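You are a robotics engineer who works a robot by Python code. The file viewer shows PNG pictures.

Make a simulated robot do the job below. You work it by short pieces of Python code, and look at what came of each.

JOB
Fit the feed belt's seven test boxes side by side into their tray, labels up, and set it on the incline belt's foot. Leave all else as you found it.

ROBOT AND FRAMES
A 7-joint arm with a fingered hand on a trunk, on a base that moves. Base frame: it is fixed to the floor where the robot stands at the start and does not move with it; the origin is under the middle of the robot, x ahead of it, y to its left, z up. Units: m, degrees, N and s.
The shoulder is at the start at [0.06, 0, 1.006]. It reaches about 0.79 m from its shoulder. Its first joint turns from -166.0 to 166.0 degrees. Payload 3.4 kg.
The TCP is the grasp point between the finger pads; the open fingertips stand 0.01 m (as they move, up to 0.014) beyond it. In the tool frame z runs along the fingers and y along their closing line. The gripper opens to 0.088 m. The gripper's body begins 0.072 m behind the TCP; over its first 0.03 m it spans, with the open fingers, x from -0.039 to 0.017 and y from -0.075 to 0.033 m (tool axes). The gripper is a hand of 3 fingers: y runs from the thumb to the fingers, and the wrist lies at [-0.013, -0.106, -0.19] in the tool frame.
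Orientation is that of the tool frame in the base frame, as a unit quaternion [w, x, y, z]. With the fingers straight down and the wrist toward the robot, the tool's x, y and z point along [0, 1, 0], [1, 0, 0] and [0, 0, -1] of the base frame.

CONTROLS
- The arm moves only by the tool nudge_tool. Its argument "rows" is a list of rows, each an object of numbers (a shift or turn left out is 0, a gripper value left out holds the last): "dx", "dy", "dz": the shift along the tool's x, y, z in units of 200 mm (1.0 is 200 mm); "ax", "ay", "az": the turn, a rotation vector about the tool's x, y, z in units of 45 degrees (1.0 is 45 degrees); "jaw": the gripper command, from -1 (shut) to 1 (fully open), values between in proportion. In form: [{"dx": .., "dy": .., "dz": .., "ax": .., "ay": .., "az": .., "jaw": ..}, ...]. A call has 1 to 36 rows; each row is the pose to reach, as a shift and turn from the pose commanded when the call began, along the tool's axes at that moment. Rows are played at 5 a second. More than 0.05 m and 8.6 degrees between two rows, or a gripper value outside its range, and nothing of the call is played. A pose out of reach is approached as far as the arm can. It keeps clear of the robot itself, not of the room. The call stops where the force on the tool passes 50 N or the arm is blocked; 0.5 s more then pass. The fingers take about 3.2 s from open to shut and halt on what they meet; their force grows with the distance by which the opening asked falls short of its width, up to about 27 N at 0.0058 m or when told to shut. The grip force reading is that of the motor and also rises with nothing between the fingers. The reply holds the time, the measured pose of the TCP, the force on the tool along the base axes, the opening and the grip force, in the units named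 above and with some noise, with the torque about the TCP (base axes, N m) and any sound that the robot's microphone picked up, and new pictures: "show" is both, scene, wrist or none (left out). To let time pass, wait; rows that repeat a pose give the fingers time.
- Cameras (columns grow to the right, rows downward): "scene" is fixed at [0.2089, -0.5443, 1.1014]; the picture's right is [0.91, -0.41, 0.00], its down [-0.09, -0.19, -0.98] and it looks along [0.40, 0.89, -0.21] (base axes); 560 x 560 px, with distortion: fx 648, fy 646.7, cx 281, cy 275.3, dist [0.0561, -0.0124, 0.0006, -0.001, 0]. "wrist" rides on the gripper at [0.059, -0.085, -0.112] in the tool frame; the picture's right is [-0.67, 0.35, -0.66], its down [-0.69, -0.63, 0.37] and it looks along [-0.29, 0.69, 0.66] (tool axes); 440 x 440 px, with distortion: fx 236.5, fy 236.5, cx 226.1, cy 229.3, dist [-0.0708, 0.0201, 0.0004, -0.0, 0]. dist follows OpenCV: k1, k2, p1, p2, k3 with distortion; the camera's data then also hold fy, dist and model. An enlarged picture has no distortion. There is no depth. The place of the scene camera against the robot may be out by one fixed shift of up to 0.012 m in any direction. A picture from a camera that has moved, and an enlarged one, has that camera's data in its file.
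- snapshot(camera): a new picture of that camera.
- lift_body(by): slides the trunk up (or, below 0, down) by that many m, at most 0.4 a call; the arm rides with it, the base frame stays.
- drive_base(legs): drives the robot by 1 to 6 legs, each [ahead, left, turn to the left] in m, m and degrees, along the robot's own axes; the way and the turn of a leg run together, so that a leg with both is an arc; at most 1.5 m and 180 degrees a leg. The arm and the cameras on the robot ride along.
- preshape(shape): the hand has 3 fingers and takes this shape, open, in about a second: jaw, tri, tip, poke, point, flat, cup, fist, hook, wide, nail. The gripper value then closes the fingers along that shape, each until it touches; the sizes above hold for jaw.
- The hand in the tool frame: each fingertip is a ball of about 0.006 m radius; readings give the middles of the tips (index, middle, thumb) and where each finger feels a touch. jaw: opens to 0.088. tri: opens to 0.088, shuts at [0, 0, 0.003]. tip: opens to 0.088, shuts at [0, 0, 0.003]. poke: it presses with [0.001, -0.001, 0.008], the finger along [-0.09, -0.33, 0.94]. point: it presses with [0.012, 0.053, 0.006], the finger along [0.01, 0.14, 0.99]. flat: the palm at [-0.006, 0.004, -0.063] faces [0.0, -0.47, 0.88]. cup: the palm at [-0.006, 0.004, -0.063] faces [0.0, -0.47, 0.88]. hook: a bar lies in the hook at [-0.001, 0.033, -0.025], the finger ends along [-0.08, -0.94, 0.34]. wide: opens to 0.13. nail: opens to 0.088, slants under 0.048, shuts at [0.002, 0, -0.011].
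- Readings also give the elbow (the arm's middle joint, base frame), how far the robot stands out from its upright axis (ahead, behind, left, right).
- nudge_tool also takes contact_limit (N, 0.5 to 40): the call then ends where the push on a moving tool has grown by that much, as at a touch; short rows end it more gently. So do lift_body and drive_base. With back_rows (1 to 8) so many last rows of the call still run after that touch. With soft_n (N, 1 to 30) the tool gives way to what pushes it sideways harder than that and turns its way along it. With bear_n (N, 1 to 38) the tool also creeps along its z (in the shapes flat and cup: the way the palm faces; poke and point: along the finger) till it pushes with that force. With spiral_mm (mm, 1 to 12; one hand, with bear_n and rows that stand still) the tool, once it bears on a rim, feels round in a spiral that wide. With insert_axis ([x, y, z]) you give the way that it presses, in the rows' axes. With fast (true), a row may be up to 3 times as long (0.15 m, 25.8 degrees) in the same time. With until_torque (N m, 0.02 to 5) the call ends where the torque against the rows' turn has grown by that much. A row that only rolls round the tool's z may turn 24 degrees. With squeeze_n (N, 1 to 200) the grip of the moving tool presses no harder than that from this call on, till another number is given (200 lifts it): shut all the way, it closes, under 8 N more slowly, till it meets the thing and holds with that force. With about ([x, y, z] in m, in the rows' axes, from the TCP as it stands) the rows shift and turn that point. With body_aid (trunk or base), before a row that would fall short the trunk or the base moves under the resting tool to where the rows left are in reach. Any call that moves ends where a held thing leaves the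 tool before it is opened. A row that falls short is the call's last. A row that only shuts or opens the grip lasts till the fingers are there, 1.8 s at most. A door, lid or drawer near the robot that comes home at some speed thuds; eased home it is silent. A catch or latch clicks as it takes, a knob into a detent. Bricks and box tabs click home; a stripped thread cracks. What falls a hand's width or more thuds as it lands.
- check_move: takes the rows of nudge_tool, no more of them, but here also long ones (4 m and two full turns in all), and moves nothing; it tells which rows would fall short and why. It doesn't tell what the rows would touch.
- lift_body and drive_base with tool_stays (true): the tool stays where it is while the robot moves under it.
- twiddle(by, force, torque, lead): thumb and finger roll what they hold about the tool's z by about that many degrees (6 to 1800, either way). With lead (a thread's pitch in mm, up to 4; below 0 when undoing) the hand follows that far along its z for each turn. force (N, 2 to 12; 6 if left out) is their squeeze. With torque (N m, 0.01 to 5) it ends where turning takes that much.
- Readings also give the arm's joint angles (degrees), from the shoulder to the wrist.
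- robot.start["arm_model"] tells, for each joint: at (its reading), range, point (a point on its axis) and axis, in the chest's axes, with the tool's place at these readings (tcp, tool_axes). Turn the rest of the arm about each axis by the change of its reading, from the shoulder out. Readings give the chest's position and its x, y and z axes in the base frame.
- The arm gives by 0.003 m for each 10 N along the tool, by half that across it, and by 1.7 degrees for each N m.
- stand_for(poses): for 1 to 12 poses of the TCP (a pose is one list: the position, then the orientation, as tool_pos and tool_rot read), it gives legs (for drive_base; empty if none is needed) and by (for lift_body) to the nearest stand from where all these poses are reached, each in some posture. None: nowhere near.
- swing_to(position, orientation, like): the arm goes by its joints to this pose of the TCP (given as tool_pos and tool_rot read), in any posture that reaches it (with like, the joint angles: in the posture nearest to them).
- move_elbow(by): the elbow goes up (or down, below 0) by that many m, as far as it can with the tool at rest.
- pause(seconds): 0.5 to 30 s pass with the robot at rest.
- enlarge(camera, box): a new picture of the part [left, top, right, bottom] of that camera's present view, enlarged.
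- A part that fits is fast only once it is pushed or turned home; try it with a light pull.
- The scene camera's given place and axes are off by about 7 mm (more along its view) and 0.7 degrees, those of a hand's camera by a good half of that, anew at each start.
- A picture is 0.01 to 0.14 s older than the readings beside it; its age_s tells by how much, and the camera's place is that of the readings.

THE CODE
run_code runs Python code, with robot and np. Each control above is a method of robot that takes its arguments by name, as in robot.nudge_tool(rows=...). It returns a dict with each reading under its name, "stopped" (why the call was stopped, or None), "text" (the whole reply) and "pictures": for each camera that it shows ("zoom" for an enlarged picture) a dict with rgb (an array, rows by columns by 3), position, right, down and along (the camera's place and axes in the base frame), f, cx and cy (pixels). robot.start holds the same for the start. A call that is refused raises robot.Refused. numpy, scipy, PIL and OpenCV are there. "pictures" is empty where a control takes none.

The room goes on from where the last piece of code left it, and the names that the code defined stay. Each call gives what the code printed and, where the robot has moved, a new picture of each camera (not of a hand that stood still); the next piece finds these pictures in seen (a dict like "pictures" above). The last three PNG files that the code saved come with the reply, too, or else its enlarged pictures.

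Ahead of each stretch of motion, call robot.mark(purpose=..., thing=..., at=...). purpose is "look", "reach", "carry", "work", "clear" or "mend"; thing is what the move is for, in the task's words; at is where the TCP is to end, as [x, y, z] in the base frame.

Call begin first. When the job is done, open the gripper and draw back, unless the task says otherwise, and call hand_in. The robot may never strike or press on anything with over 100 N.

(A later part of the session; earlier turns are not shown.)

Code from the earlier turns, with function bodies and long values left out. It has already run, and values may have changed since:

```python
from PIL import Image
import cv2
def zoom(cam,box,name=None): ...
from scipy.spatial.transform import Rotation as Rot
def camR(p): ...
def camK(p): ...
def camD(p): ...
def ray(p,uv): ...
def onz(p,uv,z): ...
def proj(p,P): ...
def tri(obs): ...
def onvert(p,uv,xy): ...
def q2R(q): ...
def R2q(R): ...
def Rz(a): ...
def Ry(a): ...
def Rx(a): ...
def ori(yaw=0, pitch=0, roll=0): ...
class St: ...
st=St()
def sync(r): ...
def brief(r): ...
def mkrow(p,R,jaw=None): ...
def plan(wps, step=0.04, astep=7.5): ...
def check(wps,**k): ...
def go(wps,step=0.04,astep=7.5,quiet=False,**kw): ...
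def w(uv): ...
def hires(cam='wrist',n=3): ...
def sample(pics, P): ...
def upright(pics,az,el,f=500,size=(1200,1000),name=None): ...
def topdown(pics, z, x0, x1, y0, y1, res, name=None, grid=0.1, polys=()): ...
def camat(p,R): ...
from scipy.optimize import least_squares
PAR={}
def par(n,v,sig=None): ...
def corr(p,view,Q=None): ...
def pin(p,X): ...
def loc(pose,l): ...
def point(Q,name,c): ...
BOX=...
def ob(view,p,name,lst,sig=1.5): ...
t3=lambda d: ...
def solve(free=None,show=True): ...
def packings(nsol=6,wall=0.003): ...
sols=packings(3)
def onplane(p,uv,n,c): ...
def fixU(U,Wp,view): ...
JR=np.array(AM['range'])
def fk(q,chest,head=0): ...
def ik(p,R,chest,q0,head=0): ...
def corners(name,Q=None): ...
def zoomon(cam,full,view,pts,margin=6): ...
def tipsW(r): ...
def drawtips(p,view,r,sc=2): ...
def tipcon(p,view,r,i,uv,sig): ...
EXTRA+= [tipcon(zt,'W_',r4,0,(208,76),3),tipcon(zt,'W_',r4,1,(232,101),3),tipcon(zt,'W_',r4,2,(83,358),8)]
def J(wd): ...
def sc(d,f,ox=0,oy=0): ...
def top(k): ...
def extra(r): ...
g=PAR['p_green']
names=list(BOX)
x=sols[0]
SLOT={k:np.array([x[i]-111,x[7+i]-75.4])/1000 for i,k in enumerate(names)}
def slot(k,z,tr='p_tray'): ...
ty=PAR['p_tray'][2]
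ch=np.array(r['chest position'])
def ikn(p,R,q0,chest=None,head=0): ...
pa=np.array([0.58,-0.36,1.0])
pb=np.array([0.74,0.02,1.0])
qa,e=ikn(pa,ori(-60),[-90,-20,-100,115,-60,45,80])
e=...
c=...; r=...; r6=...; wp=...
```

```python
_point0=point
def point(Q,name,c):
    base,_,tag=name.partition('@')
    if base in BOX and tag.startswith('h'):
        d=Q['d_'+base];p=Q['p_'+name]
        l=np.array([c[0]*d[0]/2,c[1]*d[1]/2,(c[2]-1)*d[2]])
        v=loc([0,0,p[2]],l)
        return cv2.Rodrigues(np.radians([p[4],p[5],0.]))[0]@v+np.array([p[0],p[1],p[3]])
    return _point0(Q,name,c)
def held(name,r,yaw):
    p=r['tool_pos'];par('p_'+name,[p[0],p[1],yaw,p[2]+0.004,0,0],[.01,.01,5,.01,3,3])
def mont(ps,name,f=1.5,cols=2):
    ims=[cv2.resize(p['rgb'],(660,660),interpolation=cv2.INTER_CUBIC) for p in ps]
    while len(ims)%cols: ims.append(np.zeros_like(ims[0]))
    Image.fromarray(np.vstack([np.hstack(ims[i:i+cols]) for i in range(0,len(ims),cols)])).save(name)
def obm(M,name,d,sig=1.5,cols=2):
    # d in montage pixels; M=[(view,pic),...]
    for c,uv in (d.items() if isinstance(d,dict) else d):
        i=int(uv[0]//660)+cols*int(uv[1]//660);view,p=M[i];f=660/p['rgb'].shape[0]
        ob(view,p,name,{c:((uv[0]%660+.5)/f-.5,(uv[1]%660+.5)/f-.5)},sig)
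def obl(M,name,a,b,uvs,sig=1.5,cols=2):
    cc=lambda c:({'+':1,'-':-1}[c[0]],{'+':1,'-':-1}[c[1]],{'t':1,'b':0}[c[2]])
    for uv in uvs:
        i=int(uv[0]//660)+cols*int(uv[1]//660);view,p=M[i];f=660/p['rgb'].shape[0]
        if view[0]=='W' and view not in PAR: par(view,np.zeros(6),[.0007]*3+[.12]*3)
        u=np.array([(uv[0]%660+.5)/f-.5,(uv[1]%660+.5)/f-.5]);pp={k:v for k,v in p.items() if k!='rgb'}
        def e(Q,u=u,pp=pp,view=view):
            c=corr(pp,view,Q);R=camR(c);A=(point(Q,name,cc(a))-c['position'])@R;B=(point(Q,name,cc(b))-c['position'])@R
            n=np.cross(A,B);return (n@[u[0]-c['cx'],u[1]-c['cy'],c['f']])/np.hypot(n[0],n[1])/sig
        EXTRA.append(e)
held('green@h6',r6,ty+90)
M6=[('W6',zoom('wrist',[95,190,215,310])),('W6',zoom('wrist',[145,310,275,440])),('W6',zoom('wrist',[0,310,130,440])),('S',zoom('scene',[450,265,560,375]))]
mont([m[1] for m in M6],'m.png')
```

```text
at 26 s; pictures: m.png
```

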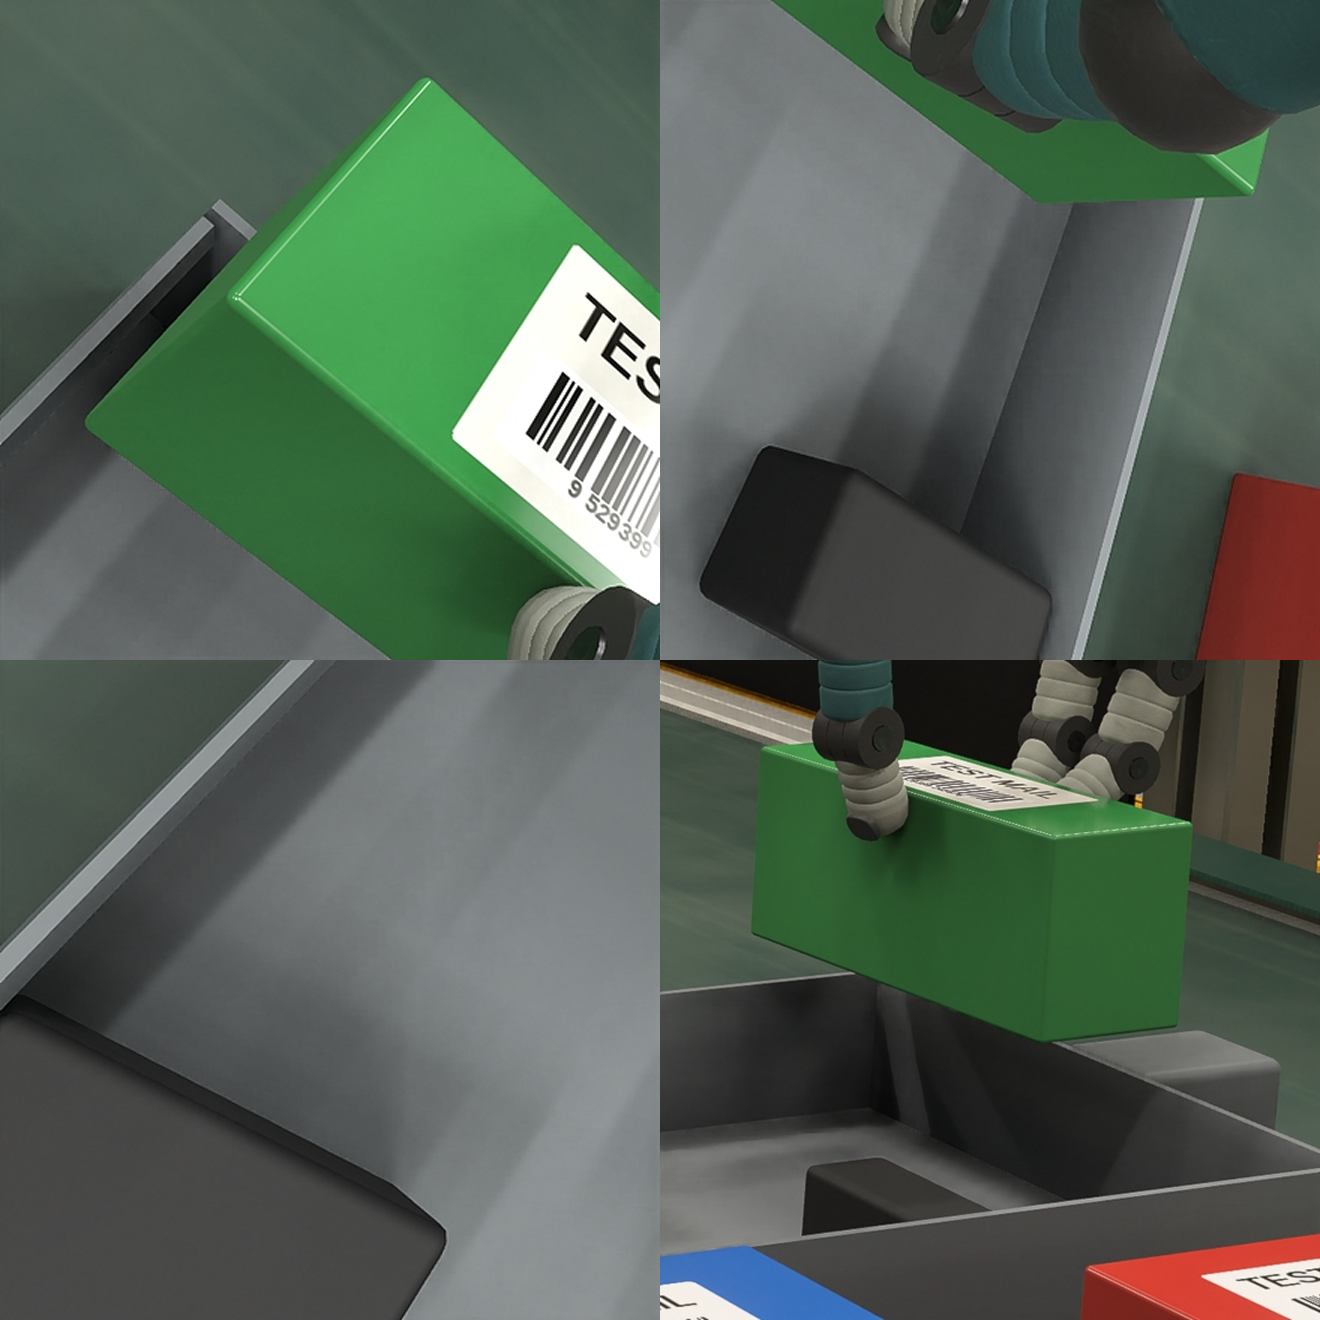

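```python
obm(M6,'green@h6',[('++t',(230,296)),('+-t',(427,74)),('++b',(82,424)),('-+b',(1038,204)),('-+t',(1254,196)),('++t',(761,746)),('++b',(751,933)),('-+t',(1054,838)),('-+b',(1043,1043)),('--t',(1192,822)),('--b',(1178,1026))])
obm(M6,'tray',{'++t':(219,199)})
obl(M6,'tray','-+t','++t',[(0,938),(291,661),(0,419),(204,215)])
obl(M6,'in','-+t','++t',[(0,1009),(336,661),(0,443),(215,227)])
obl(M6,'tray','--t','+-t',[(1203,199),(1085,658)]);obl(M6,'in','--t','+-t',[(1196,199),(1073,658)],3);obl(M6,'in','--b','+-b',[(1073,204),(961,528)])
obm(M6,'B',{'++b':(764,443),'-+b':(695,592),'++t':(858,466),'+-t':(1056,594)},3)
obm(M6,'A',{'+-t':(452,1240),'+-b':(395,1180)},3);obl(M6,'A','++b','+-b',[(103,1033)],3)
obm(M6,'red',{'++b':(1234,472)})
solve()
def intray(name,tr='tray'):
    P=PAR['p_'+tr];C=corners(name);L=(C-[P[0],P[1],PAR['zb'][0]])@Rz(P[2]);d=PAR['d_tray']
    b=L[0::2];t=L[1::2]
    print(name,'bottom centre',b.mean(0)*1000,'top centre',t.mean(0)*1000,'yaw',round(PAR['p_'+name][2]-P[2],2),'\n  X',np.round([b[:,0].min()*1000,b[:,0].max()*1000],1),'Y',np.round([b[:,1].min()*1000,b[:,1].max()*1000],1),'inner',np.round((d[:2]/2-d[3])*1000,1))
    return b.mean(0)
intray('green@h6')
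```

```text
scene [-0.0038  0.0035 -0.0057 -0.0429 -0.2263 -0.3101] +- [0.0015 0.002  0.0019 0.1087 0.1199 0.0912]
wrist [ 0.0017 -0.0019  0.003  -0.1777 -0.0266  0.0232] +- [0.0007 0.0007 0.0014 0.1104 0.0952 0.1005]
zb [0.8027] +- [0.0015]
p_yellow [ 0.6002  0.2869 -4.3875] +- [0.0015 0.0023 0.3922]
d_yellow [0.0525 0.0675 0.0572] +- [0.0004 0.0011 0.0003]
p_blue [ 0.5932 -0.064  -4.3709] +- [0.0009 0.001  0.2221]
d_blue [0.0916 0.0552 0.0648] +- [0.0004 0.0004 0.0003]
p_red [ 0.7529 -0.0756 -4.0756] +- [0.001  0.0012 0.2433]
d_red [0.0833 0.0522 0.0525] +- [0.0005 0.0003 0.0004]
p_orange [ 0.7478 -0.1456 -4.2019] +- [0.0012 0.0012 0.3427]
d_orange [0.0615 0.0423 0.0487] +- [0.0007 0.0004 0.0008]
p_green [ 0.5189 -0.5814 -7.5339] +- [0.0008 0.0011 0.1729]
d_green [0.102  0.0369 0.0453] +- [0.0003 0.0002 0.0003]
p_white [ 0.563  -0.685  -9.1078] +- [0.001  0.0013 0.192 ]
d_white [0.1192 0.0475 0.0409] +- [0.0004 0.0004 0.0003]
p_purple [ 0.6927 -0.6674  6.0167] +- [0.0011 0.0014 0.2154]
d_purple [0.075  0.0418 0.0572] +- [0.0003 0.0003 0.0003]
p_tray [ 0.7354  0.0958 -4.2135] +- [0.0012 0.0011 0.1324]
d_tray [0.2274 0.1573 0.0376 0.0034 0.0034] +- [0.0007 0.0005 0.0004 0.0002 0.0005]
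blkA [-0.0113  0.0227  0.0543  0.0328] +- [0.0004 0.0005 0.0004 0.0005]
blkB [0.022  0.0196 0.0446 0.0325] +- [0.0004 0.0005 0.0005 0.0005]
lug [0.0393 0.0254 0.0149 0.037 ] +- [0.0006 0.0011 0.0006 0.0006]
W1 [-0.      0.0001  0.0004  0.0117 -0.0359 -0.1025] +- [0.0006 0.0006 0.0007 0.0828 0.0814 0.1007]
W2 [ 0.      0.0001 -0.0001 -0.0174 -0.0276  0.0389] +- [0.0006 0.0006 0.0006 0.0826 0.0845 0.0821]
W0 [ 0.0002 -0.0001 -0.0001  0.0304  0.071   0.0072] +- [0.0006 0.0007 0.0007 0.0907 0.0925 0.1073]
W3 [ 0.0001  0.0001  0.0004 -0.0626 -0.0286  0.0057] +- [0.0006 0.0006 0.0006 0.0855 0.0854 0.0808]
W4 [ 0.0007  0.0007 -0.0014 -0.0189  0.0294 -0.0088] +- [0.0009 0.001  0.0009 0.1214 0.1221 0.0993]
W5 [-0.0001 -0.0001 -0.0002  0.0121 -0.0413  0.0153] +- [0.0006 0.0006 0.0005 0.1004 0.1042 0.0953]
p_green@h6 [ 0.8252  0.111  86.0276  0.9009 -1.0293 -0.198 ] +- [0.0012 0.0012 0.2021 0.0014 0.1863 0.2975]
W6 [-0.0001 -0.0002 -0.0001  0.0168  0.0504  0.0355] +- [0.0006 0.0006 0.0006 0.1071 0.1056 0.1046]
bad S0 red (-1, -1, 0) [-5.4115 -0.146 ]
rms 0.6652933299245093
green@h6 bottom centre [88.6812 20.9719 52.9237] top centre [88.4651 21.7726 98.2571] yaw 90.24 
  X [ 70.  107.3] Y [-30.1  72. ] inner [110.3  75.2]
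at 26 s; pictures: none, as the robot has not moved
```

```python
ty=PAR['p_tray'][2]
def tv(dx,dy,dz=0): return Rz(ty)@np.array([dx,dy,dz])/1000
p=st.p+tv(1.4,1.2);R=Rz(-0.2)@st.R
r=go([(p+[0,0,-0.008],R,None,0.008),(p+[0,0,-0.0475],R,None,0.008)],contact_limit=3,show='both')
M7=[('W7',zoom('wrist',[95,190,215,310])),('S',zoom('scene',[450,295,560,405]))]
mont([m[1] for m in M7],'m.png')
```

```text
stopped : None | clock : 28.8 | tool_pos : [0.827, 0.1144, 0.8487] | tool_rot : [0.0, 0.733, 0.68, 0.0] | ft_force : [-0.2, 0.1, -0.1] | torque : [-0.01, 0.04, -0.02] | grip_width : 0.0333 | grasp_force : 9.7 | joint angles : [-34.9, 59.1, -13.6, 64.9, -19.6, 27.0, 50.8] | elbow : [0.4615, 0.0029, 1.1801] | robot x, y, heading : [0.1999, -0.1251, -0.1] | trunk travel left (down, up) : [-0.548, 0.042] | 
  + touch : [[0.0051, 0.018, 0.0034], [-0.0081, 0.0178, 0.0024], [0.0012, -0.0201, 0.0015]]
  + joints allow a turn about the tool's z of : [40.0, -80.0]
  + stops so far : 1
err [-0.0005  0.0005 -0.0008] 0.07
at 29 s; pictures: scene, wrist, m.png
```

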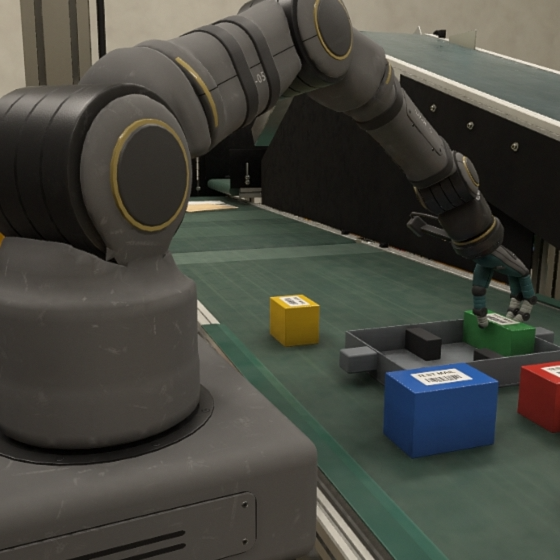

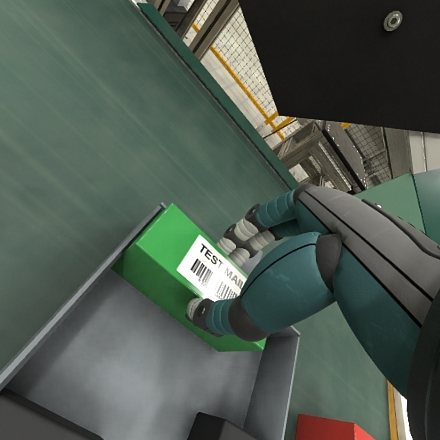

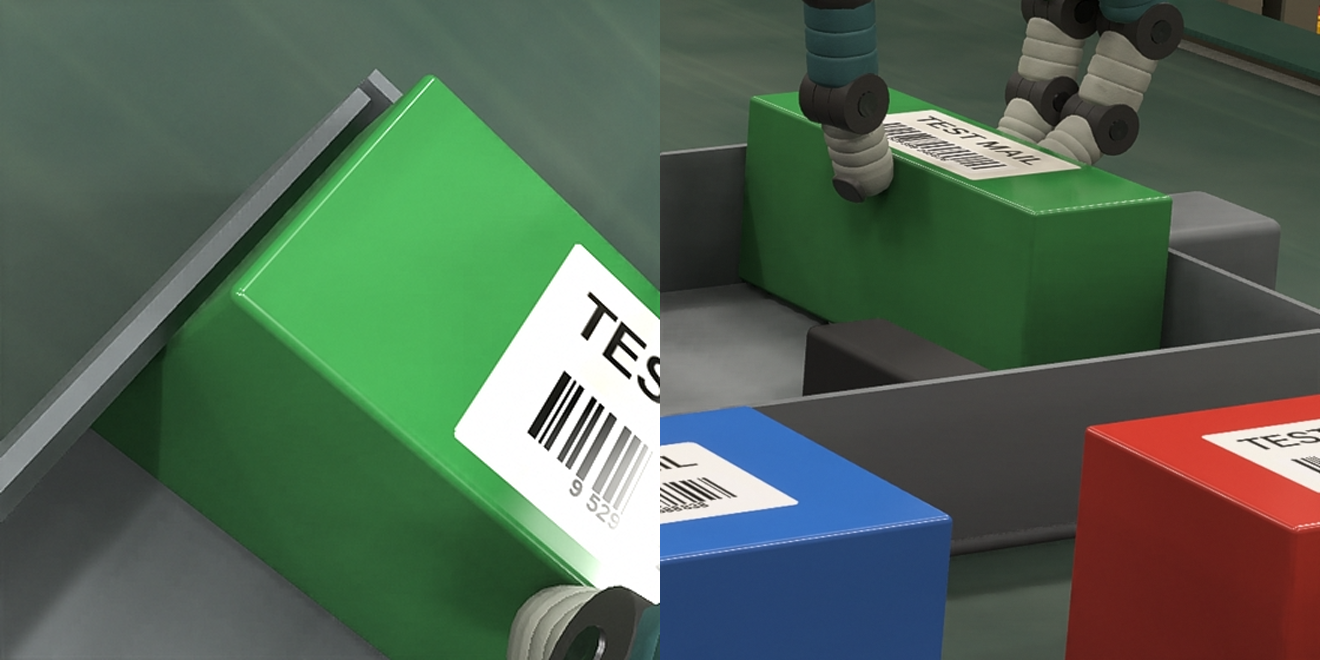

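```python
robot.mark(purpose='clear',thing='green test box',at=(st.p+[0,0,0.06]).tolist())
st.jaw=J(0.034)
r=go([(None,None,J(0.052)),(st.p+[0,0,0.015],None,None),(st.p+[0,0,0.06],None,J(0.06),0.025)],show='both')
M8=[('W8',zoom('wrist',[55,205,195,345])),('S',zoom('scene',[450,295,560,405]))]
mont([m[1] for m in M8],'m.png')
```

```text
stopped : None | clock : 31.2 | tool_pos : [0.8272, 0.1143, 0.9103] | tool_rot : [0.0, 0.734, 0.679, 0.0] | ft_force : [1.3, -0.2, 0.8] | torque : [0.0, 0.01, 0.03] | grip_width : 0.0589 | grasp_force : 0.0 | joint angles : [-34.0, 52.2, -11.8, 65.0, -18.7, 33.2, 46.7] | elbow : [0.4513, -0.0072, 1.2023] | robot x, y, heading : [0.1999, -0.1251, -0.1] | trunk travel left (down, up) : [-0.548, 0.042] | 
  + joints allow a turn about the tool's z of : [40.0, -80.0]
  + stops so far : 1
err [-0.0003  0.0004  0.0008] 0.1
at 31 s; pictures: scene, wrist, m.png
```

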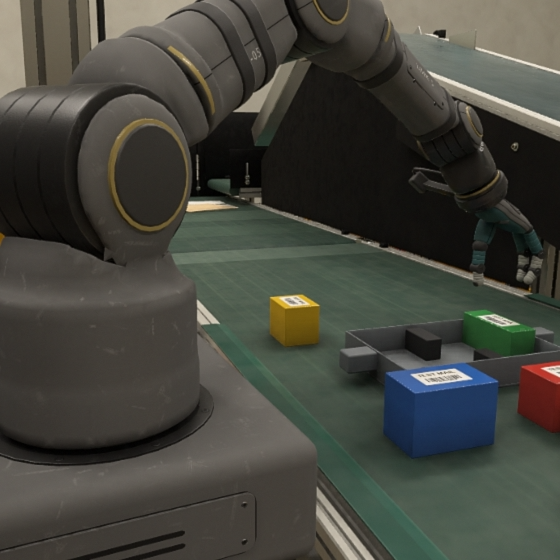

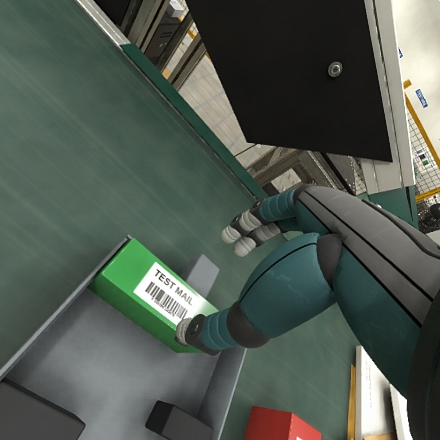

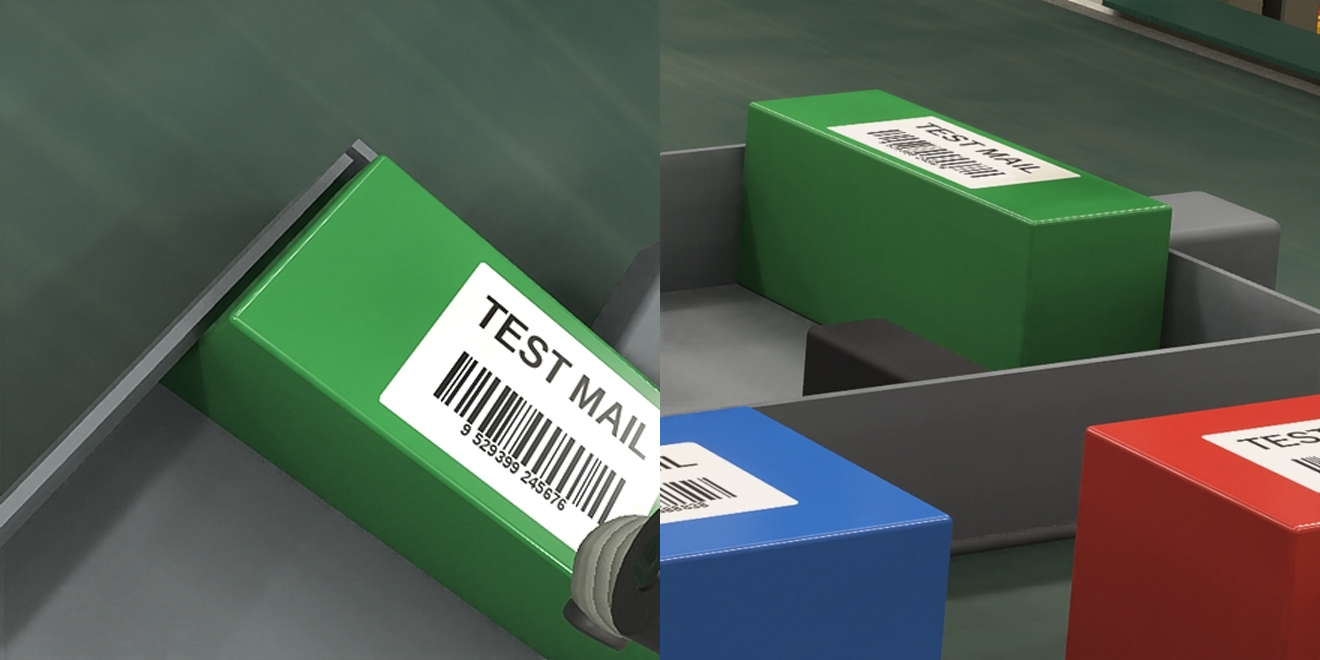

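```python
def placed(k,rot): par('p_'+k+'@t',[*slot(k,0)[:2],PAR['p_tray'][2]+rot],[.01,.01,5])
placed('green',90)
obm(M8,'green@t',[('++t',(229,319)),('+-t',(380,153)),('++t',(749,103)),('+-t',(879,89)),('-+t',(1031,224)),('--t',(1172,208)),('++b',(736,283))])
obl(M8,'green@t','++b','-+b',[(162,381),(545,659)]);obl(M8,'green@t','+-t','--t',[(659,391)])
obm(M8,'tray',{'++t':(359,138)});obl(M8,'in','-+t','++t',[(0,545),(354,162)]);obl(M8,'tray','-+t','++t',[(0,498)])
obm(M7,'tray',{'++t':(376,68)});obl(M7,'in','-+t','++t',[(0,521),(371,101)]);obl(M7,'tray','-+t','++t',[(0,441)])
obm(M8,'red',[('-+t',(1087,427)),('--t',(1295,531))]);obm(M8,'blue',[('+-t',(952,519)),('++t',(750,406))])
def psolve(keys):
    import io,contextlib
    b=io.StringIO()
    with contextlib.redirect_stdout(b): solve()
    for l in b.getvalue().splitlines():
        if l.split()[0] in list(keys)+['bad','rms']: print(l)
psolve(['wrist','zb','p_tray','d_tray']);intray('green@t')
g=PAR['p_white'];Rw=ori(g[2]-90,0,12);gw=loc(g,[-0.0015,0,top('white')-0.0035])
wp=[([0.79,0.04,0.95],ori(-12,0,1),None),([0.58,-0.62,0.94],ori(-94,0,11),J(0.070)),(gw+[0,0,0.06],Rw,None),(gw+[0,0,0.014],None,None,0.025),(gw,None,None,0.008)]
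c=check(wp)
```

```text
wrist [ 0.0017 -0.002   0.0031 -0.211  -0.0221  0.0273] +- [0.0007 0.0007 0.0014 0.1031 0.092  0.0939]
zb [0.8025] +- [0.0014]
p_tray [ 0.7353  0.0957 -4.1924] +- [0.001  0.0009 0.1188]
d_tray [0.2275 0.1575 0.0374 0.0036 0.0033] +- [0.0007 0.0005 0.0004 0.0002 0.0004]
bad S0 red (-1, -1, 0) [-6.0857  0.016 ]
rms 0.7096730719212203
green@t bottom centre [89.1966 22.9913  3.3488] top centre [89.1966 22.9913 48.6788] yaw 89.84 
  X [ 70.6 107.8] Y [-28.1  74.1] inner [110.2  75.2]
27 every row is in reach
fingertips at the last pose, as now bent (base frame): [[0.561, -0.721, 0.838], [0.548, -0.719, 0.835], [0.568, -0.648, 0.838]]
at 31 s; pictures: scene, wrist
```

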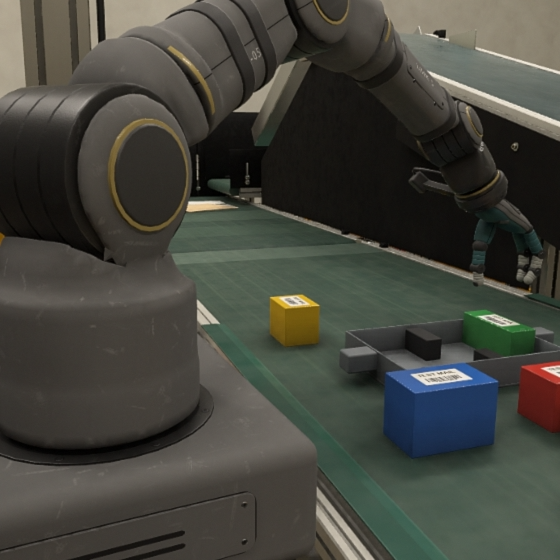

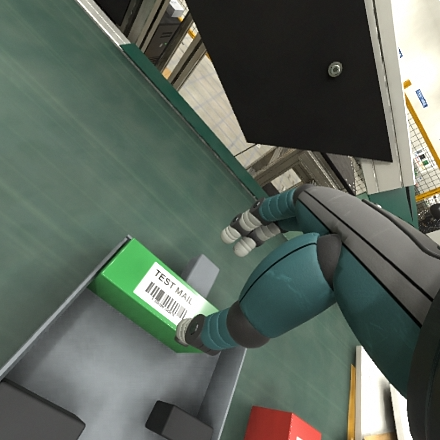

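```python
robot.mark(purpose='reach',thing='white test box',at=gw.tolist())
r=go(wp)
if not r['stopped']:
    r=go([(None,None,-1)],squeeze_n=10,show='wrist');print(r['fingertips'])
```

```text
stopped : None | clock : 37.8 | tool_pos : [0.5615, -0.6855, 0.839] | tool_rot : [0.007, 0.991, -0.077, 0.106] | ft_force : [0.5, 0.5, 0.6] | torque : [0.04, -0.01, -0.01] | grip_width : 0.0692 | grasp_force : 0.1 | joint angles : [45.2, 63.1, -24.4, 64.6, 4.8, 20.7, 48.9] | elbow : [0.4235, -0.3116, 1.1645] | robot x, y, heading : [0.1999, -0.1251, -0.1] | trunk travel left (down, up) : [-0.548, 0.042] | 
  + joints allow a turn about the tool's z of : [30.0, -90.0]
  + stops so far : 1
err [ 0.     -0.0006 -0.0009] 0.35
stopped : None | clock : 39.6 | tool_pos : [0.5613, -0.6857, 0.8389] | tool_rot : [0.007, 0.991, -0.077, 0.106] | ft_force : [-0.7, -1.3, 0.3] | torque : [0.0, -0.01, -0.01] | grip_width : 0.0417 | grasp_force : 9.8 | joint angles : [45.3, 63.1, -24.3, 64.5, 4.8, 20.7, 48.9] | elbow : [0.4235, -0.3116, 1.1645] | robot x, y, heading : [0.1999, -0.1251, -0.1] | trunk travel left (down, up) : [-0.548, 0.042] | 
  + mean force : [0.04, 0.01, -0.09]
  + touch : [[0.0051, 0.0233, 0.0031], [-0.0088, 0.0231, 0.0028], [-0.0004, -0.0234, 0.0018]]
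  + joints allow a turn about the tool's z of : [30.0, -90.0]
  + stops so far : 1
err [-0.0002 -0.0008 -0.001 ] 0.35
[[0.0046, 0.0268, 0.0032], [-0.0084, 0.0271, 0.0028], [0.0007, -0.0286, 0.003]]
at 40 s; pictures: scene, wrist
```

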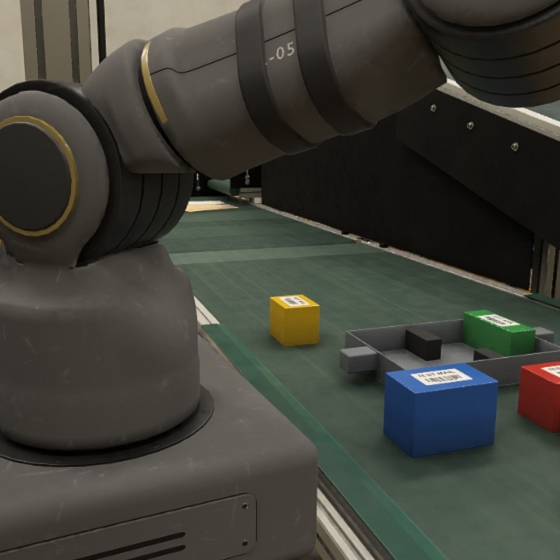

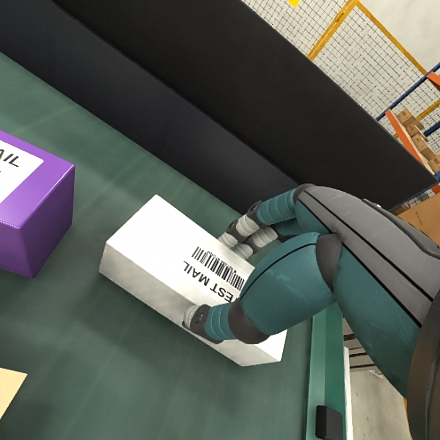

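```python
SLOT['white']=np.array([0.009,-0.00485]);ty=PAR['p_tray'][2];Rw2=ori(ty-90,0,12)
h=slot('white',0.897)+tv(-1.5,0)
wp=[(gw+[0,0,0.026],None,None,0.013),(gw+[0,0.01,0.08],None,None,0.03),(gw+[0.01,0.06,0.11],None,None),(h+[-0.015,-0.06,0.05],Rw2,None),(h+[0,0,0.025],None,None),(h,None,None,0.013)]
c=check(wp+[(h-[0,0,0.055],None,None)])
if 'every row' in c['text']:
    robot.mark(purpose='carry',thing='white test box',at=(h-[0,0,0.054]).tolist())
    r=go(wp,show='both');r9=r
    held('white@h9',r,ty)
    M9=[('W9',zoom('wrist',[40,160,200,320])),('W9',zoom('wrist',[140,280,300,440])),('W9',zoom('wrist',[0,280,160,440])),('S',zoom('scene',[385,260,525,400]))]
    mont([m[1] for m in M9],'m.png')
```

```text
29 every row is in reach
fingertips at the last pose, as now bent (base frame): [[0.746, 0.063, 0.84], [0.732, 0.064, 0.837], [0.745, 0.118, 0.839]]
stopped : None | clock : 46.2 | tool_pos : [0.7416, 0.0903, 0.8968] | tool_rot : [0.004, 0.994, -0.039, 0.102] | ft_force : [0.3, -0.6, -1.1] | torque : [0.01, -0.01, 0.0] | grip_width : 0.0418 | grasp_force : 9.9 | joint angles : [-52.8, 67.5, -38.1, 49.4, -0.9, 83.8, 129.8] | elbow : [0.4278, 0.0614, 1.149] | robot x, y, heading : [0.1999, -0.1251, -0.1] | trunk travel left (down, up) : [-0.548, 0.042] | 
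  + touch : [[0.0049, 0.0224, 0.0032], [-0.0096, 0.0233, 0.0021], [-0.0001, -0.0244, 0.002]]
  + joints allow a turn about the tool's z of : [20.0, -250.0]
  + stops so far : 1
err [-0.0009  0.     -0.0002] 0.41
at 46 s; pictures: scene, wrist, m.png
```

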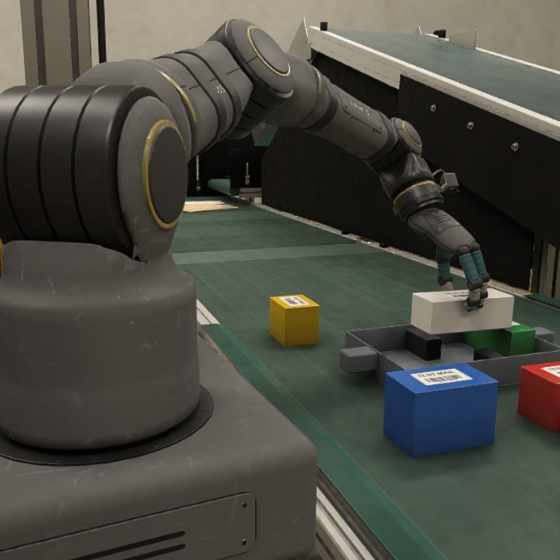

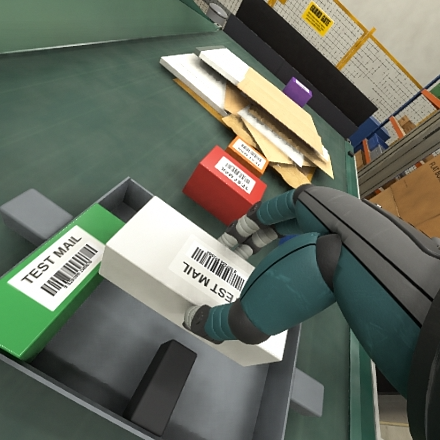

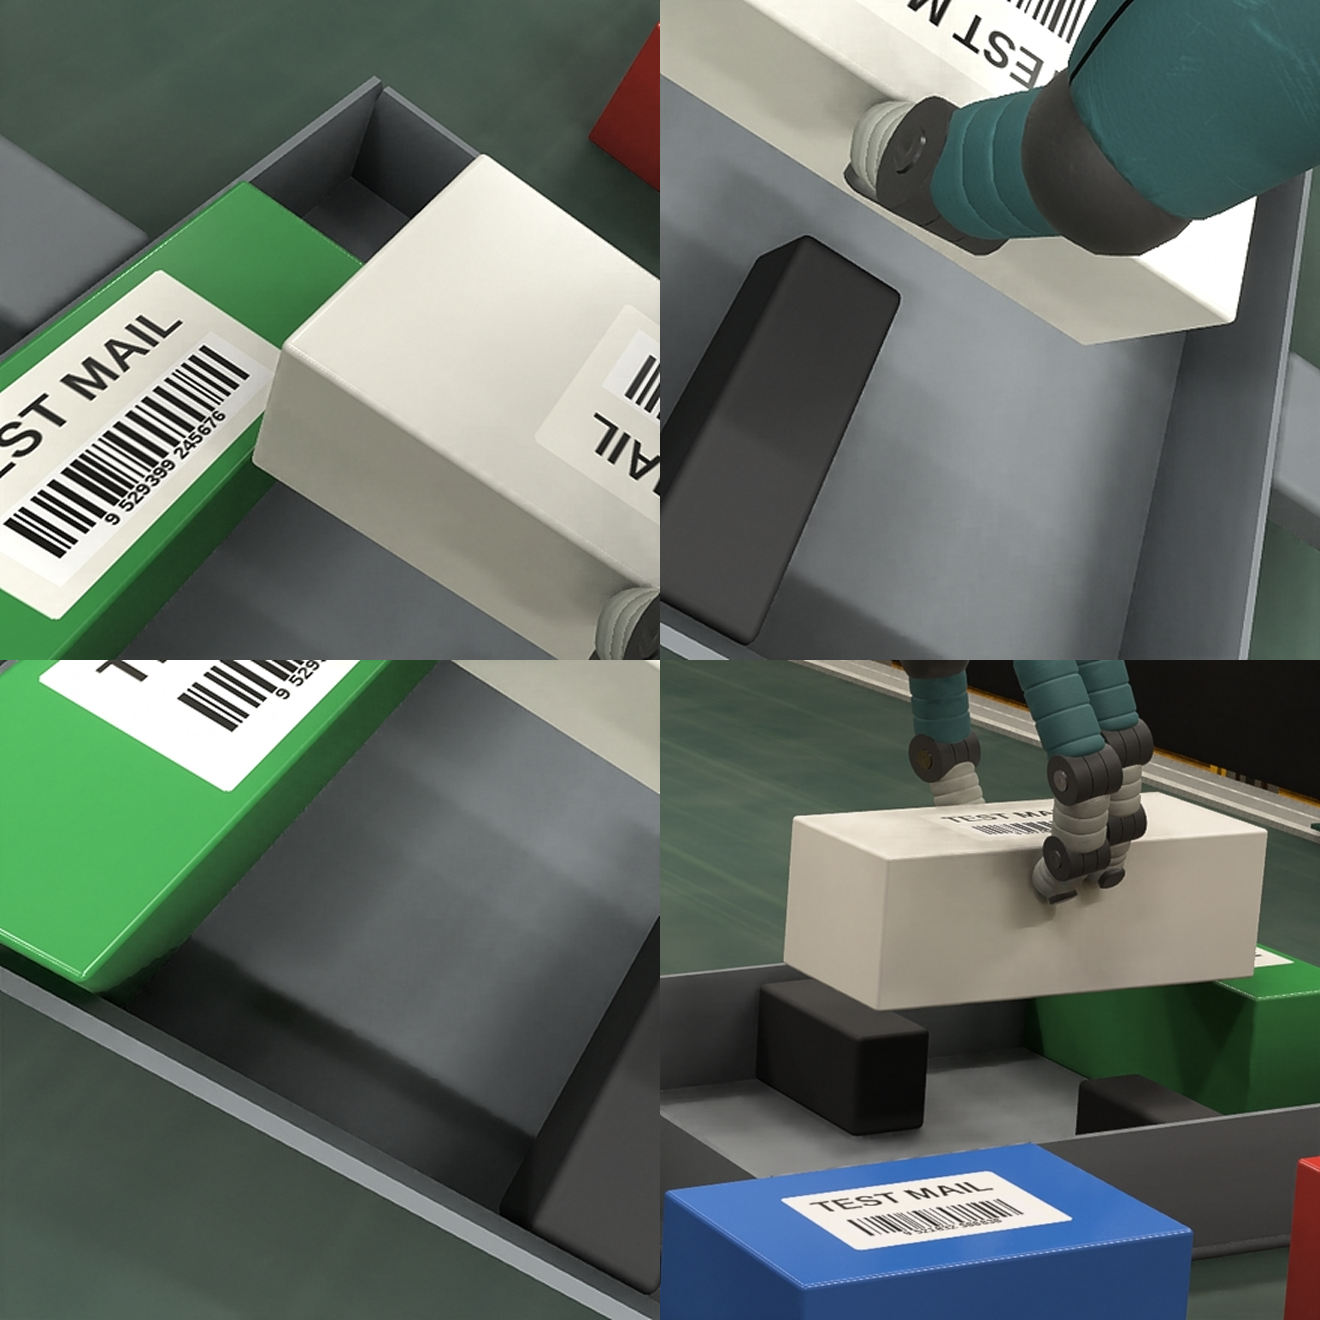

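```python
obm(M9,'white@h9',[('++t',(281,346)),('+-t',(482,152)),('++b',(251,462)),('-+b',(1085,346)),('-+t',(1235,322)),('-+t',(792,816)),('--t',(887,860)),('+-t',(1268,829)),('++t',(1160,791)),('-+b',(783,963)),('--b',(877,1011)),('+-b',(1253,975))])
obm(M9,'tray',{'+-t':(376,76)});obm(M9,'in',{'+-b':(352,177)})
obm(M9,'green@t',[('--t',(245,179)),('++t',(83,981)),('-+t',(1254,1001))]);obl(M9,'green@t','++b','-+b',[(271,479),(108,659),(350,760),(200,920)],2)
obl(M9,'tray','--t','-+t',[(1313,168),(1251,659)]);obl(M9,'in','--t','-+t',[(1304,175),(1241,659)],2);obl(M9,'in','--b','-+b',[(1186,333),(1121,659)],2)
obl(M9,'in','-+t','++t',[(0,966),(659,1301)],2)
obl(M9,'A','+-t','--t',[(820,241),(890,283)],2);obl(M9,'A','--t','-+t',[(891,322),(762,620)],2);obl(M9,'A','+-b','++b',[(750,270),(661,438)],2)
obm(M9,'red',{'++b':(588,136)})
psolve(['wrist','zb','p_tray','d_tray','blkA','blkB','p_white@h9','d_white','W9']);intray('green@t');intray('white@h9')
```

```text
wrist [ 0.0015 -0.0024  0.0033 -0.2471 -0.0005  0.0395] +- [0.0007 0.0006 0.0011 0.0933 0.0876 0.085 ]
zb [0.8024] +- [0.0013]
d_white [0.1192 0.0472 0.041 ] +- [0.0003 0.0003 0.0002]
p_tray [ 0.7355  0.0958 -4.1887] +- [0.0006 0.0006 0.1066]
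d_tray [0.2274 0.1577 0.0374 0.0035 0.0031] +- [0.0006 0.0004 0.0004 0.0002 0.0004]
blkA [-0.0113  0.0226  0.0547  0.0326] +- [0.0003 0.0004 0.0003 0.0004]
blkB [0.0221 0.0196 0.0447 0.0323] +- [0.0004 0.0005 0.0004 0.0005]
p_white@h9 [ 0.7454  0.0906 -4.3795  0.9001  0.0269  0.933 ] +- [0.0006 0.0007 0.178  0.0012 0.3191 0.1818]
W9 [ 0.0002 -0.0002  0.     -0.0142  0.0817  0.0767] +- [0.0006 0.0006 0.0005 0.0998 0.1082 0.0983]
bad S0 red (-1, -1, 0) [-6.1433  0.0202]
rms 0.7327445784892478
green@t bottom centre [89.6719 23.2952  3.0874] top centre [89.6719 23.2952 48.4086] yaw 89.85 
  X [ 71.1 108.3] Y [-27.8  74.4] inner [110.2  75.4]
white@h9 bottom centre [ 9.6381 -4.4958 56.7206] top centre [10.3054 -4.4662 97.7206] yaw -0.19 
  X [-50.   69.3] Y [-28.3  19.3] inner [110.2  75.4]
at 46 s; pictures: none, as the robot has not moved
```

```python
def align(name,target,rot,tr='p_tray'):
    # tool pose that levels the held box, bottom centre above target (tray frame, mm) at the same height
    P=PAR['p_'+name];T=PAR[tr]
    Rb=cv2.Rodrigues(np.radians([P[4],P[5],0.]))[0]@Rz(P[2]);dR=Rz(T[2]+rot)@Rb.T
    b=corners(name)[0::2].mean(0);t=loc(T,[target[0]/1000,target[1]/1000,b[2]])
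    p=t+dR@(st.p-b);drop=b[2]-PAR['zb'][0]-PAR['d_tray'][4]
    print('shift',(p-st.p)*1000,'drop',drop);return p,dR@st.R,drop
p,R,drop=align('white@h9',(9.6,-5.0),0)
r=go([(p+[0,0,-0.006],R,None,0.006),(p+[0,0,-drop+0.0012],R,None,0.008)],contact_limit=3,show='both')
M10=[('W10',zoom('wrist',[60,180,300,420])),('S',zoom('scene',[385,280,525,420]))]
mont([m[1] for m in M10],'m.png')
```

```text
shift [-0.6908 -0.4921 -0.0426] drop 0.053633231844735105
stopped : None | clock : 49.0 | tool_pos : [0.7425, 0.0899, 0.8442] | tool_rot : [0.005, 0.993, -0.036, 0.112] | ft_force : [0.0, -0.1, -0.7] | torque : [0.0, -0.01, 0.01] | grip_width : 0.0418 | grasp_force : 10.1 | joint angles : [-53.0, 72.7, -37.1, 50.3, -0.4, 78.2, 133.4] | elbow : [0.431, 0.0645, 1.1258] | robot x, y, heading : [0.1999, -0.1251, -0.1] | trunk travel left (down, up) : [-0.548, 0.042] | 
  + touch : [[0.0045, 0.0228, 0.0026], [-0.0095, 0.0229, 0.0028], [0.0003, -0.0238, 0.0028]]
  + joints allow a turn about the tool's z of : [20.0, -250.0]
  + stops so far : 1
err [ 0.0007  0.0001 -0.0003] 0.23
at 49 s; pictures: scene, wrist, m.png
```

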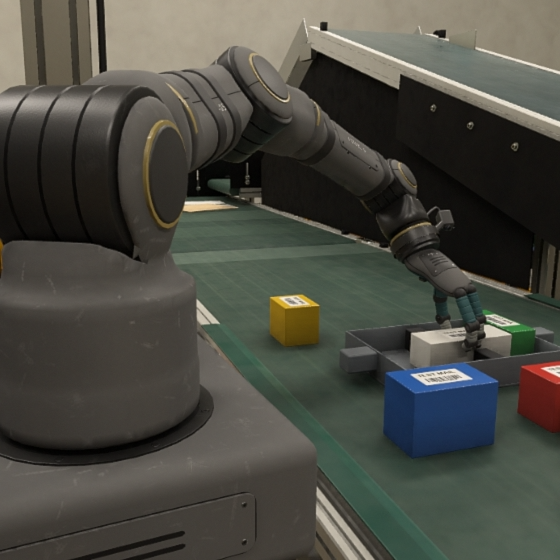

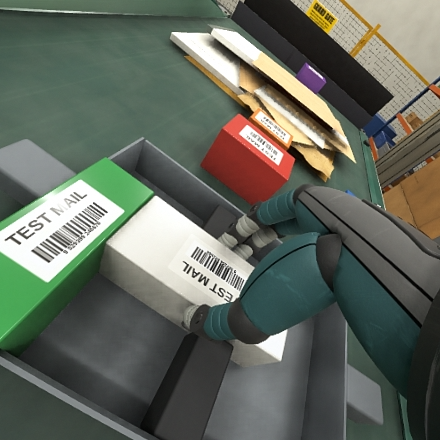

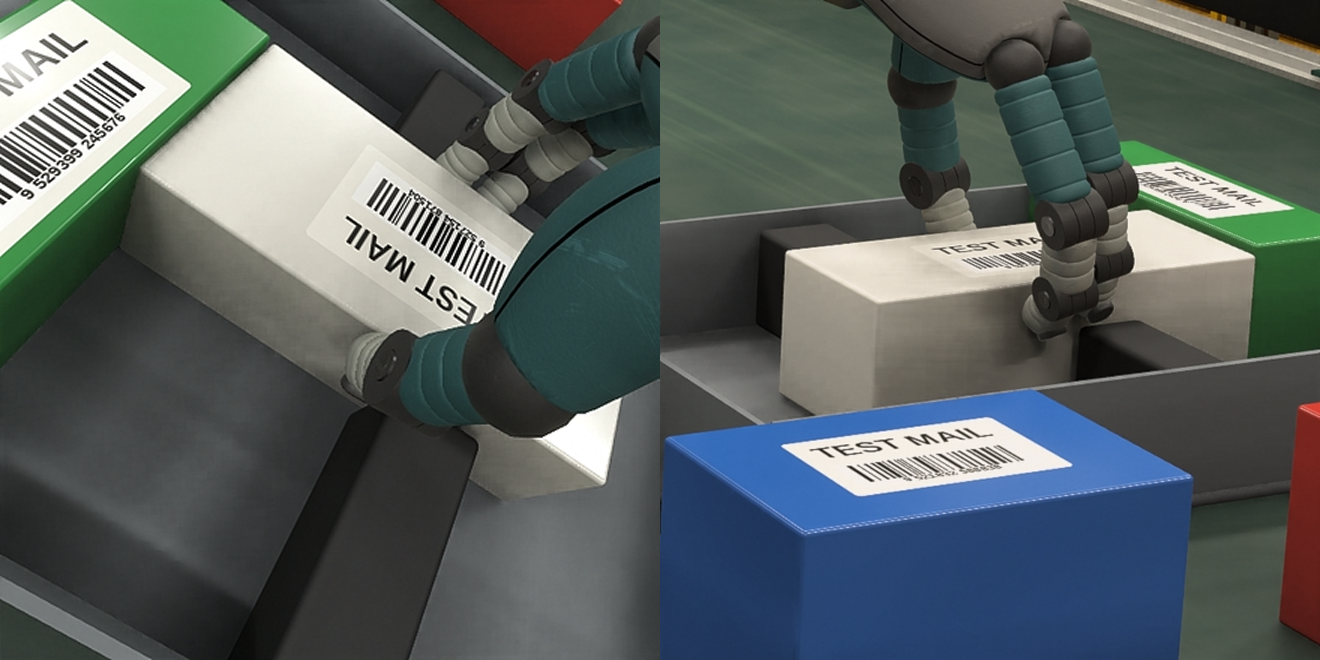

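```python
robot.mark(purpose='clear',thing='white test box',at=(st.p+[0,0,0.06]).tolist())
r=go([(None,None,J(0.060))],quiet=True)
g=PAR['p_orange'];go_=loc(g,[0,0,top('orange')-0.006]);Ro=ori(g[2])
wp=[(st.p+[0,0,0.015],None,None),(st.p+[0,-0.005,0.05],None,None),([0.745,0.04,0.925],ori(-75,0,10),None),(go_+[0,0.01,0.07],ori(-8),1),(go_+[0,0,0.018],Ro,None,0.026),(go_,None,None,0.009)]
c=check(wp)
if 'every row' in c['text']:
    robot.mark(purpose='reach',thing='orange test box',at=go_.tolist())
    r=go(wp)
    if not r['stopped']:
        r=go([(None,None,-1)],squeeze_n=10,show='wrist');print(r['fingertips'])
M11=[('S',zoom('scene',[400,290,540,430]))];mont([m[1] for m in M11],'m.png')
```

```text
20 every row is in reach
fingertips at the last pose, as now bent (base frame): [[0.785, -0.143, 0.841], [0.783, -0.158, 0.841], [0.711, -0.143, 0.842]]
stopped : None | clock : 54.8 | tool_pos : [0.7472, -0.1465, 0.8466] | tool_rot : [0.001, 0.732, 0.682, 0.001] | ft_force : [-0.9, -0.2, -0.4] | torque : [-0.03, -0.01, 0.0] | grip_width : 0.0865 | grasp_force : 0.1 | joint angles : [1.0, 34.4, -3.0, 110.5, -22.8, -2.2, 24.2] | elbow : [0.4339, -0.1331, 1.2716] | robot x, y, heading : [0.1999, -0.1251, -0.1] | trunk travel left (down, up) : [-0.548, 0.042] | 
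  + joints allow a turn about the tool's z of : [140.0, -130.0]
  + stops so far : 1
err [-0.0009 -0.0008  0.0015] 0.24
stopped : None | clock : 57.8 | tool_pos : [0.7479, -0.1456, 0.8443] | tool_rot : [0.001, 0.732, 0.682, 0.001] | ft_force : [0.1, 0.0, 2.1] | torque : [-0.02, -0.06, -0.07] | grip_width : 0.0632 | grasp_force : 9.9 | joint angles : [0.5, 34.6, -3.4, 110.5, -22.6, -2.4, 24.3] | elbow : [0.4373, -0.1302, 1.2712] | robot x, y, heading : [0.1999, -0.1251, -0.1] | trunk travel left (down, up) : [-0.548, 0.042] | 
  + mean force : [0.09, -0.04, 0.27]
  + touch : [[0.0055, 0.0312, -0.0028], [-0.0092, 0.0303, 0.0023], [0.0, -0.0305, 0.0033]]
  + joints allow a turn about the tool's z of : [140.0, -130.0]
  + stops so far : 1
err [-0.0002  0.0001 -0.0008] 0.24
[[0.006, 0.0366, 0.0052], [-0.009, 0.0343, 0.0038], [-0.0004, -0.0352, 0.0036]]
at 58 s; pictures: scene, wrist, m.png
```

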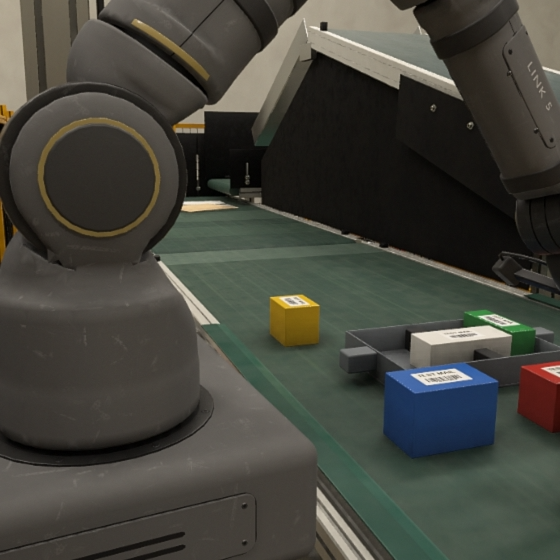

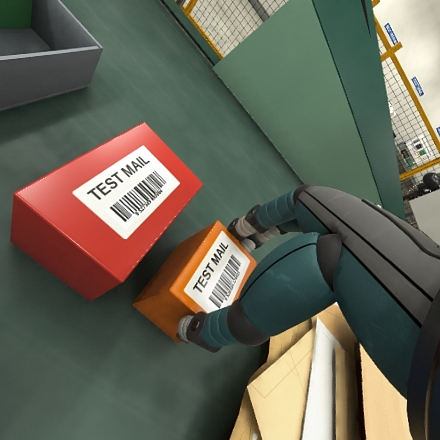

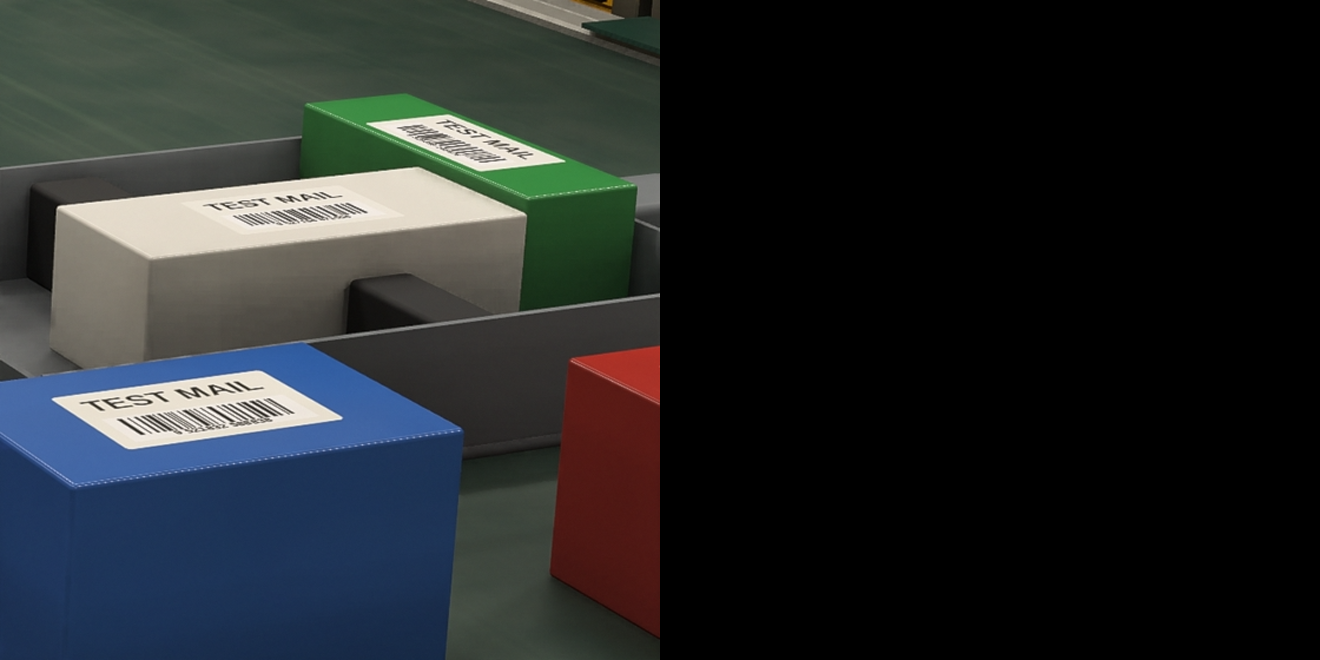

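```python
placed('white',0)
obm(M11,'white@t',[('-+t',(56,207)),('--t',(149,260)),('+-t',(527,214)),('++t',(418,166)),('-+b',(49,347))])
obm(M11,'green@t',[('++t',(304,104)),('+-t',(407,93)),('-+t',(527,199)),('--t',(638,185))])
SLOT['orange']=np.array([-0.0205,-0.052]);ty=PAR['p_tray'][2]
h=slot('orange',go_[2]+0.054)
wp=[(go_+[0,0,0.026],None,None,0.013),(go_+[0,0.003,0.065],None,None,0.03),(go_+[0,0.04,0.08],None,None),(h+[0,-0.03,0.024],ori(ty),None),(h,None,None,0.02)]
c=check(wp+[(h-[0,0,0.05],None,None)])
if 'every row' in c['text']:
    robot.mark(purpose='carry',thing='orange test box',at=(h-[0,0,0.05]).tolist())
    r=go(wp,show='both')
    held('orange@h',r,ty)
    M12=[('W12',zoom('wrist',[110,200,270,360])),('W12',zoom('wrist',[0,100,180,280])),('W12',zoom('wrist',[0,260,180,440])),('S',zoom('scene',[395,265,535,405]))]
    mont([m[1] for m in M12],'m.png')
```

```text
13 every row is in reach
fingertips at the last pose, as now bent (base frame): [[0.749, 0.048, 0.844], [0.745, 0.034, 0.845], [0.677, 0.048, 0.846]]
stopped : None | clock : 61.2 | tool_pos : [0.7124, 0.0454, 0.8983] | tool_rot : [0.001, 0.732, 0.682, 0.0] | ft_force : [0.1, 0.0, -0.4] | torque : [0.02, 0.0, 0.02] | grip_width : 0.0628 | grasp_force : 10.3 | joint angles : [-45.3, 28.2, -22.2, 110.5, -38.9, 14.1, 68.0] | elbow : [0.3768, -0.0278, 1.2903] | robot x, y, heading : [0.1999, -0.1251, -0.1] | trunk travel left (down, up) : [-0.548, 0.042] | 
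  + touch : [[0.0049, 0.0313, -0.0024], [-0.0093, 0.0306, 0.004], [-0.0005, -0.0304, 0.0032]]
  + joints allow a turn about the tool's z of : [120.0, -160.0]
  + stops so far : 1
err [ 0.0012 -0.     -0.0008] 0.18
at 61 s; pictures: scene, wrist, m.png
```

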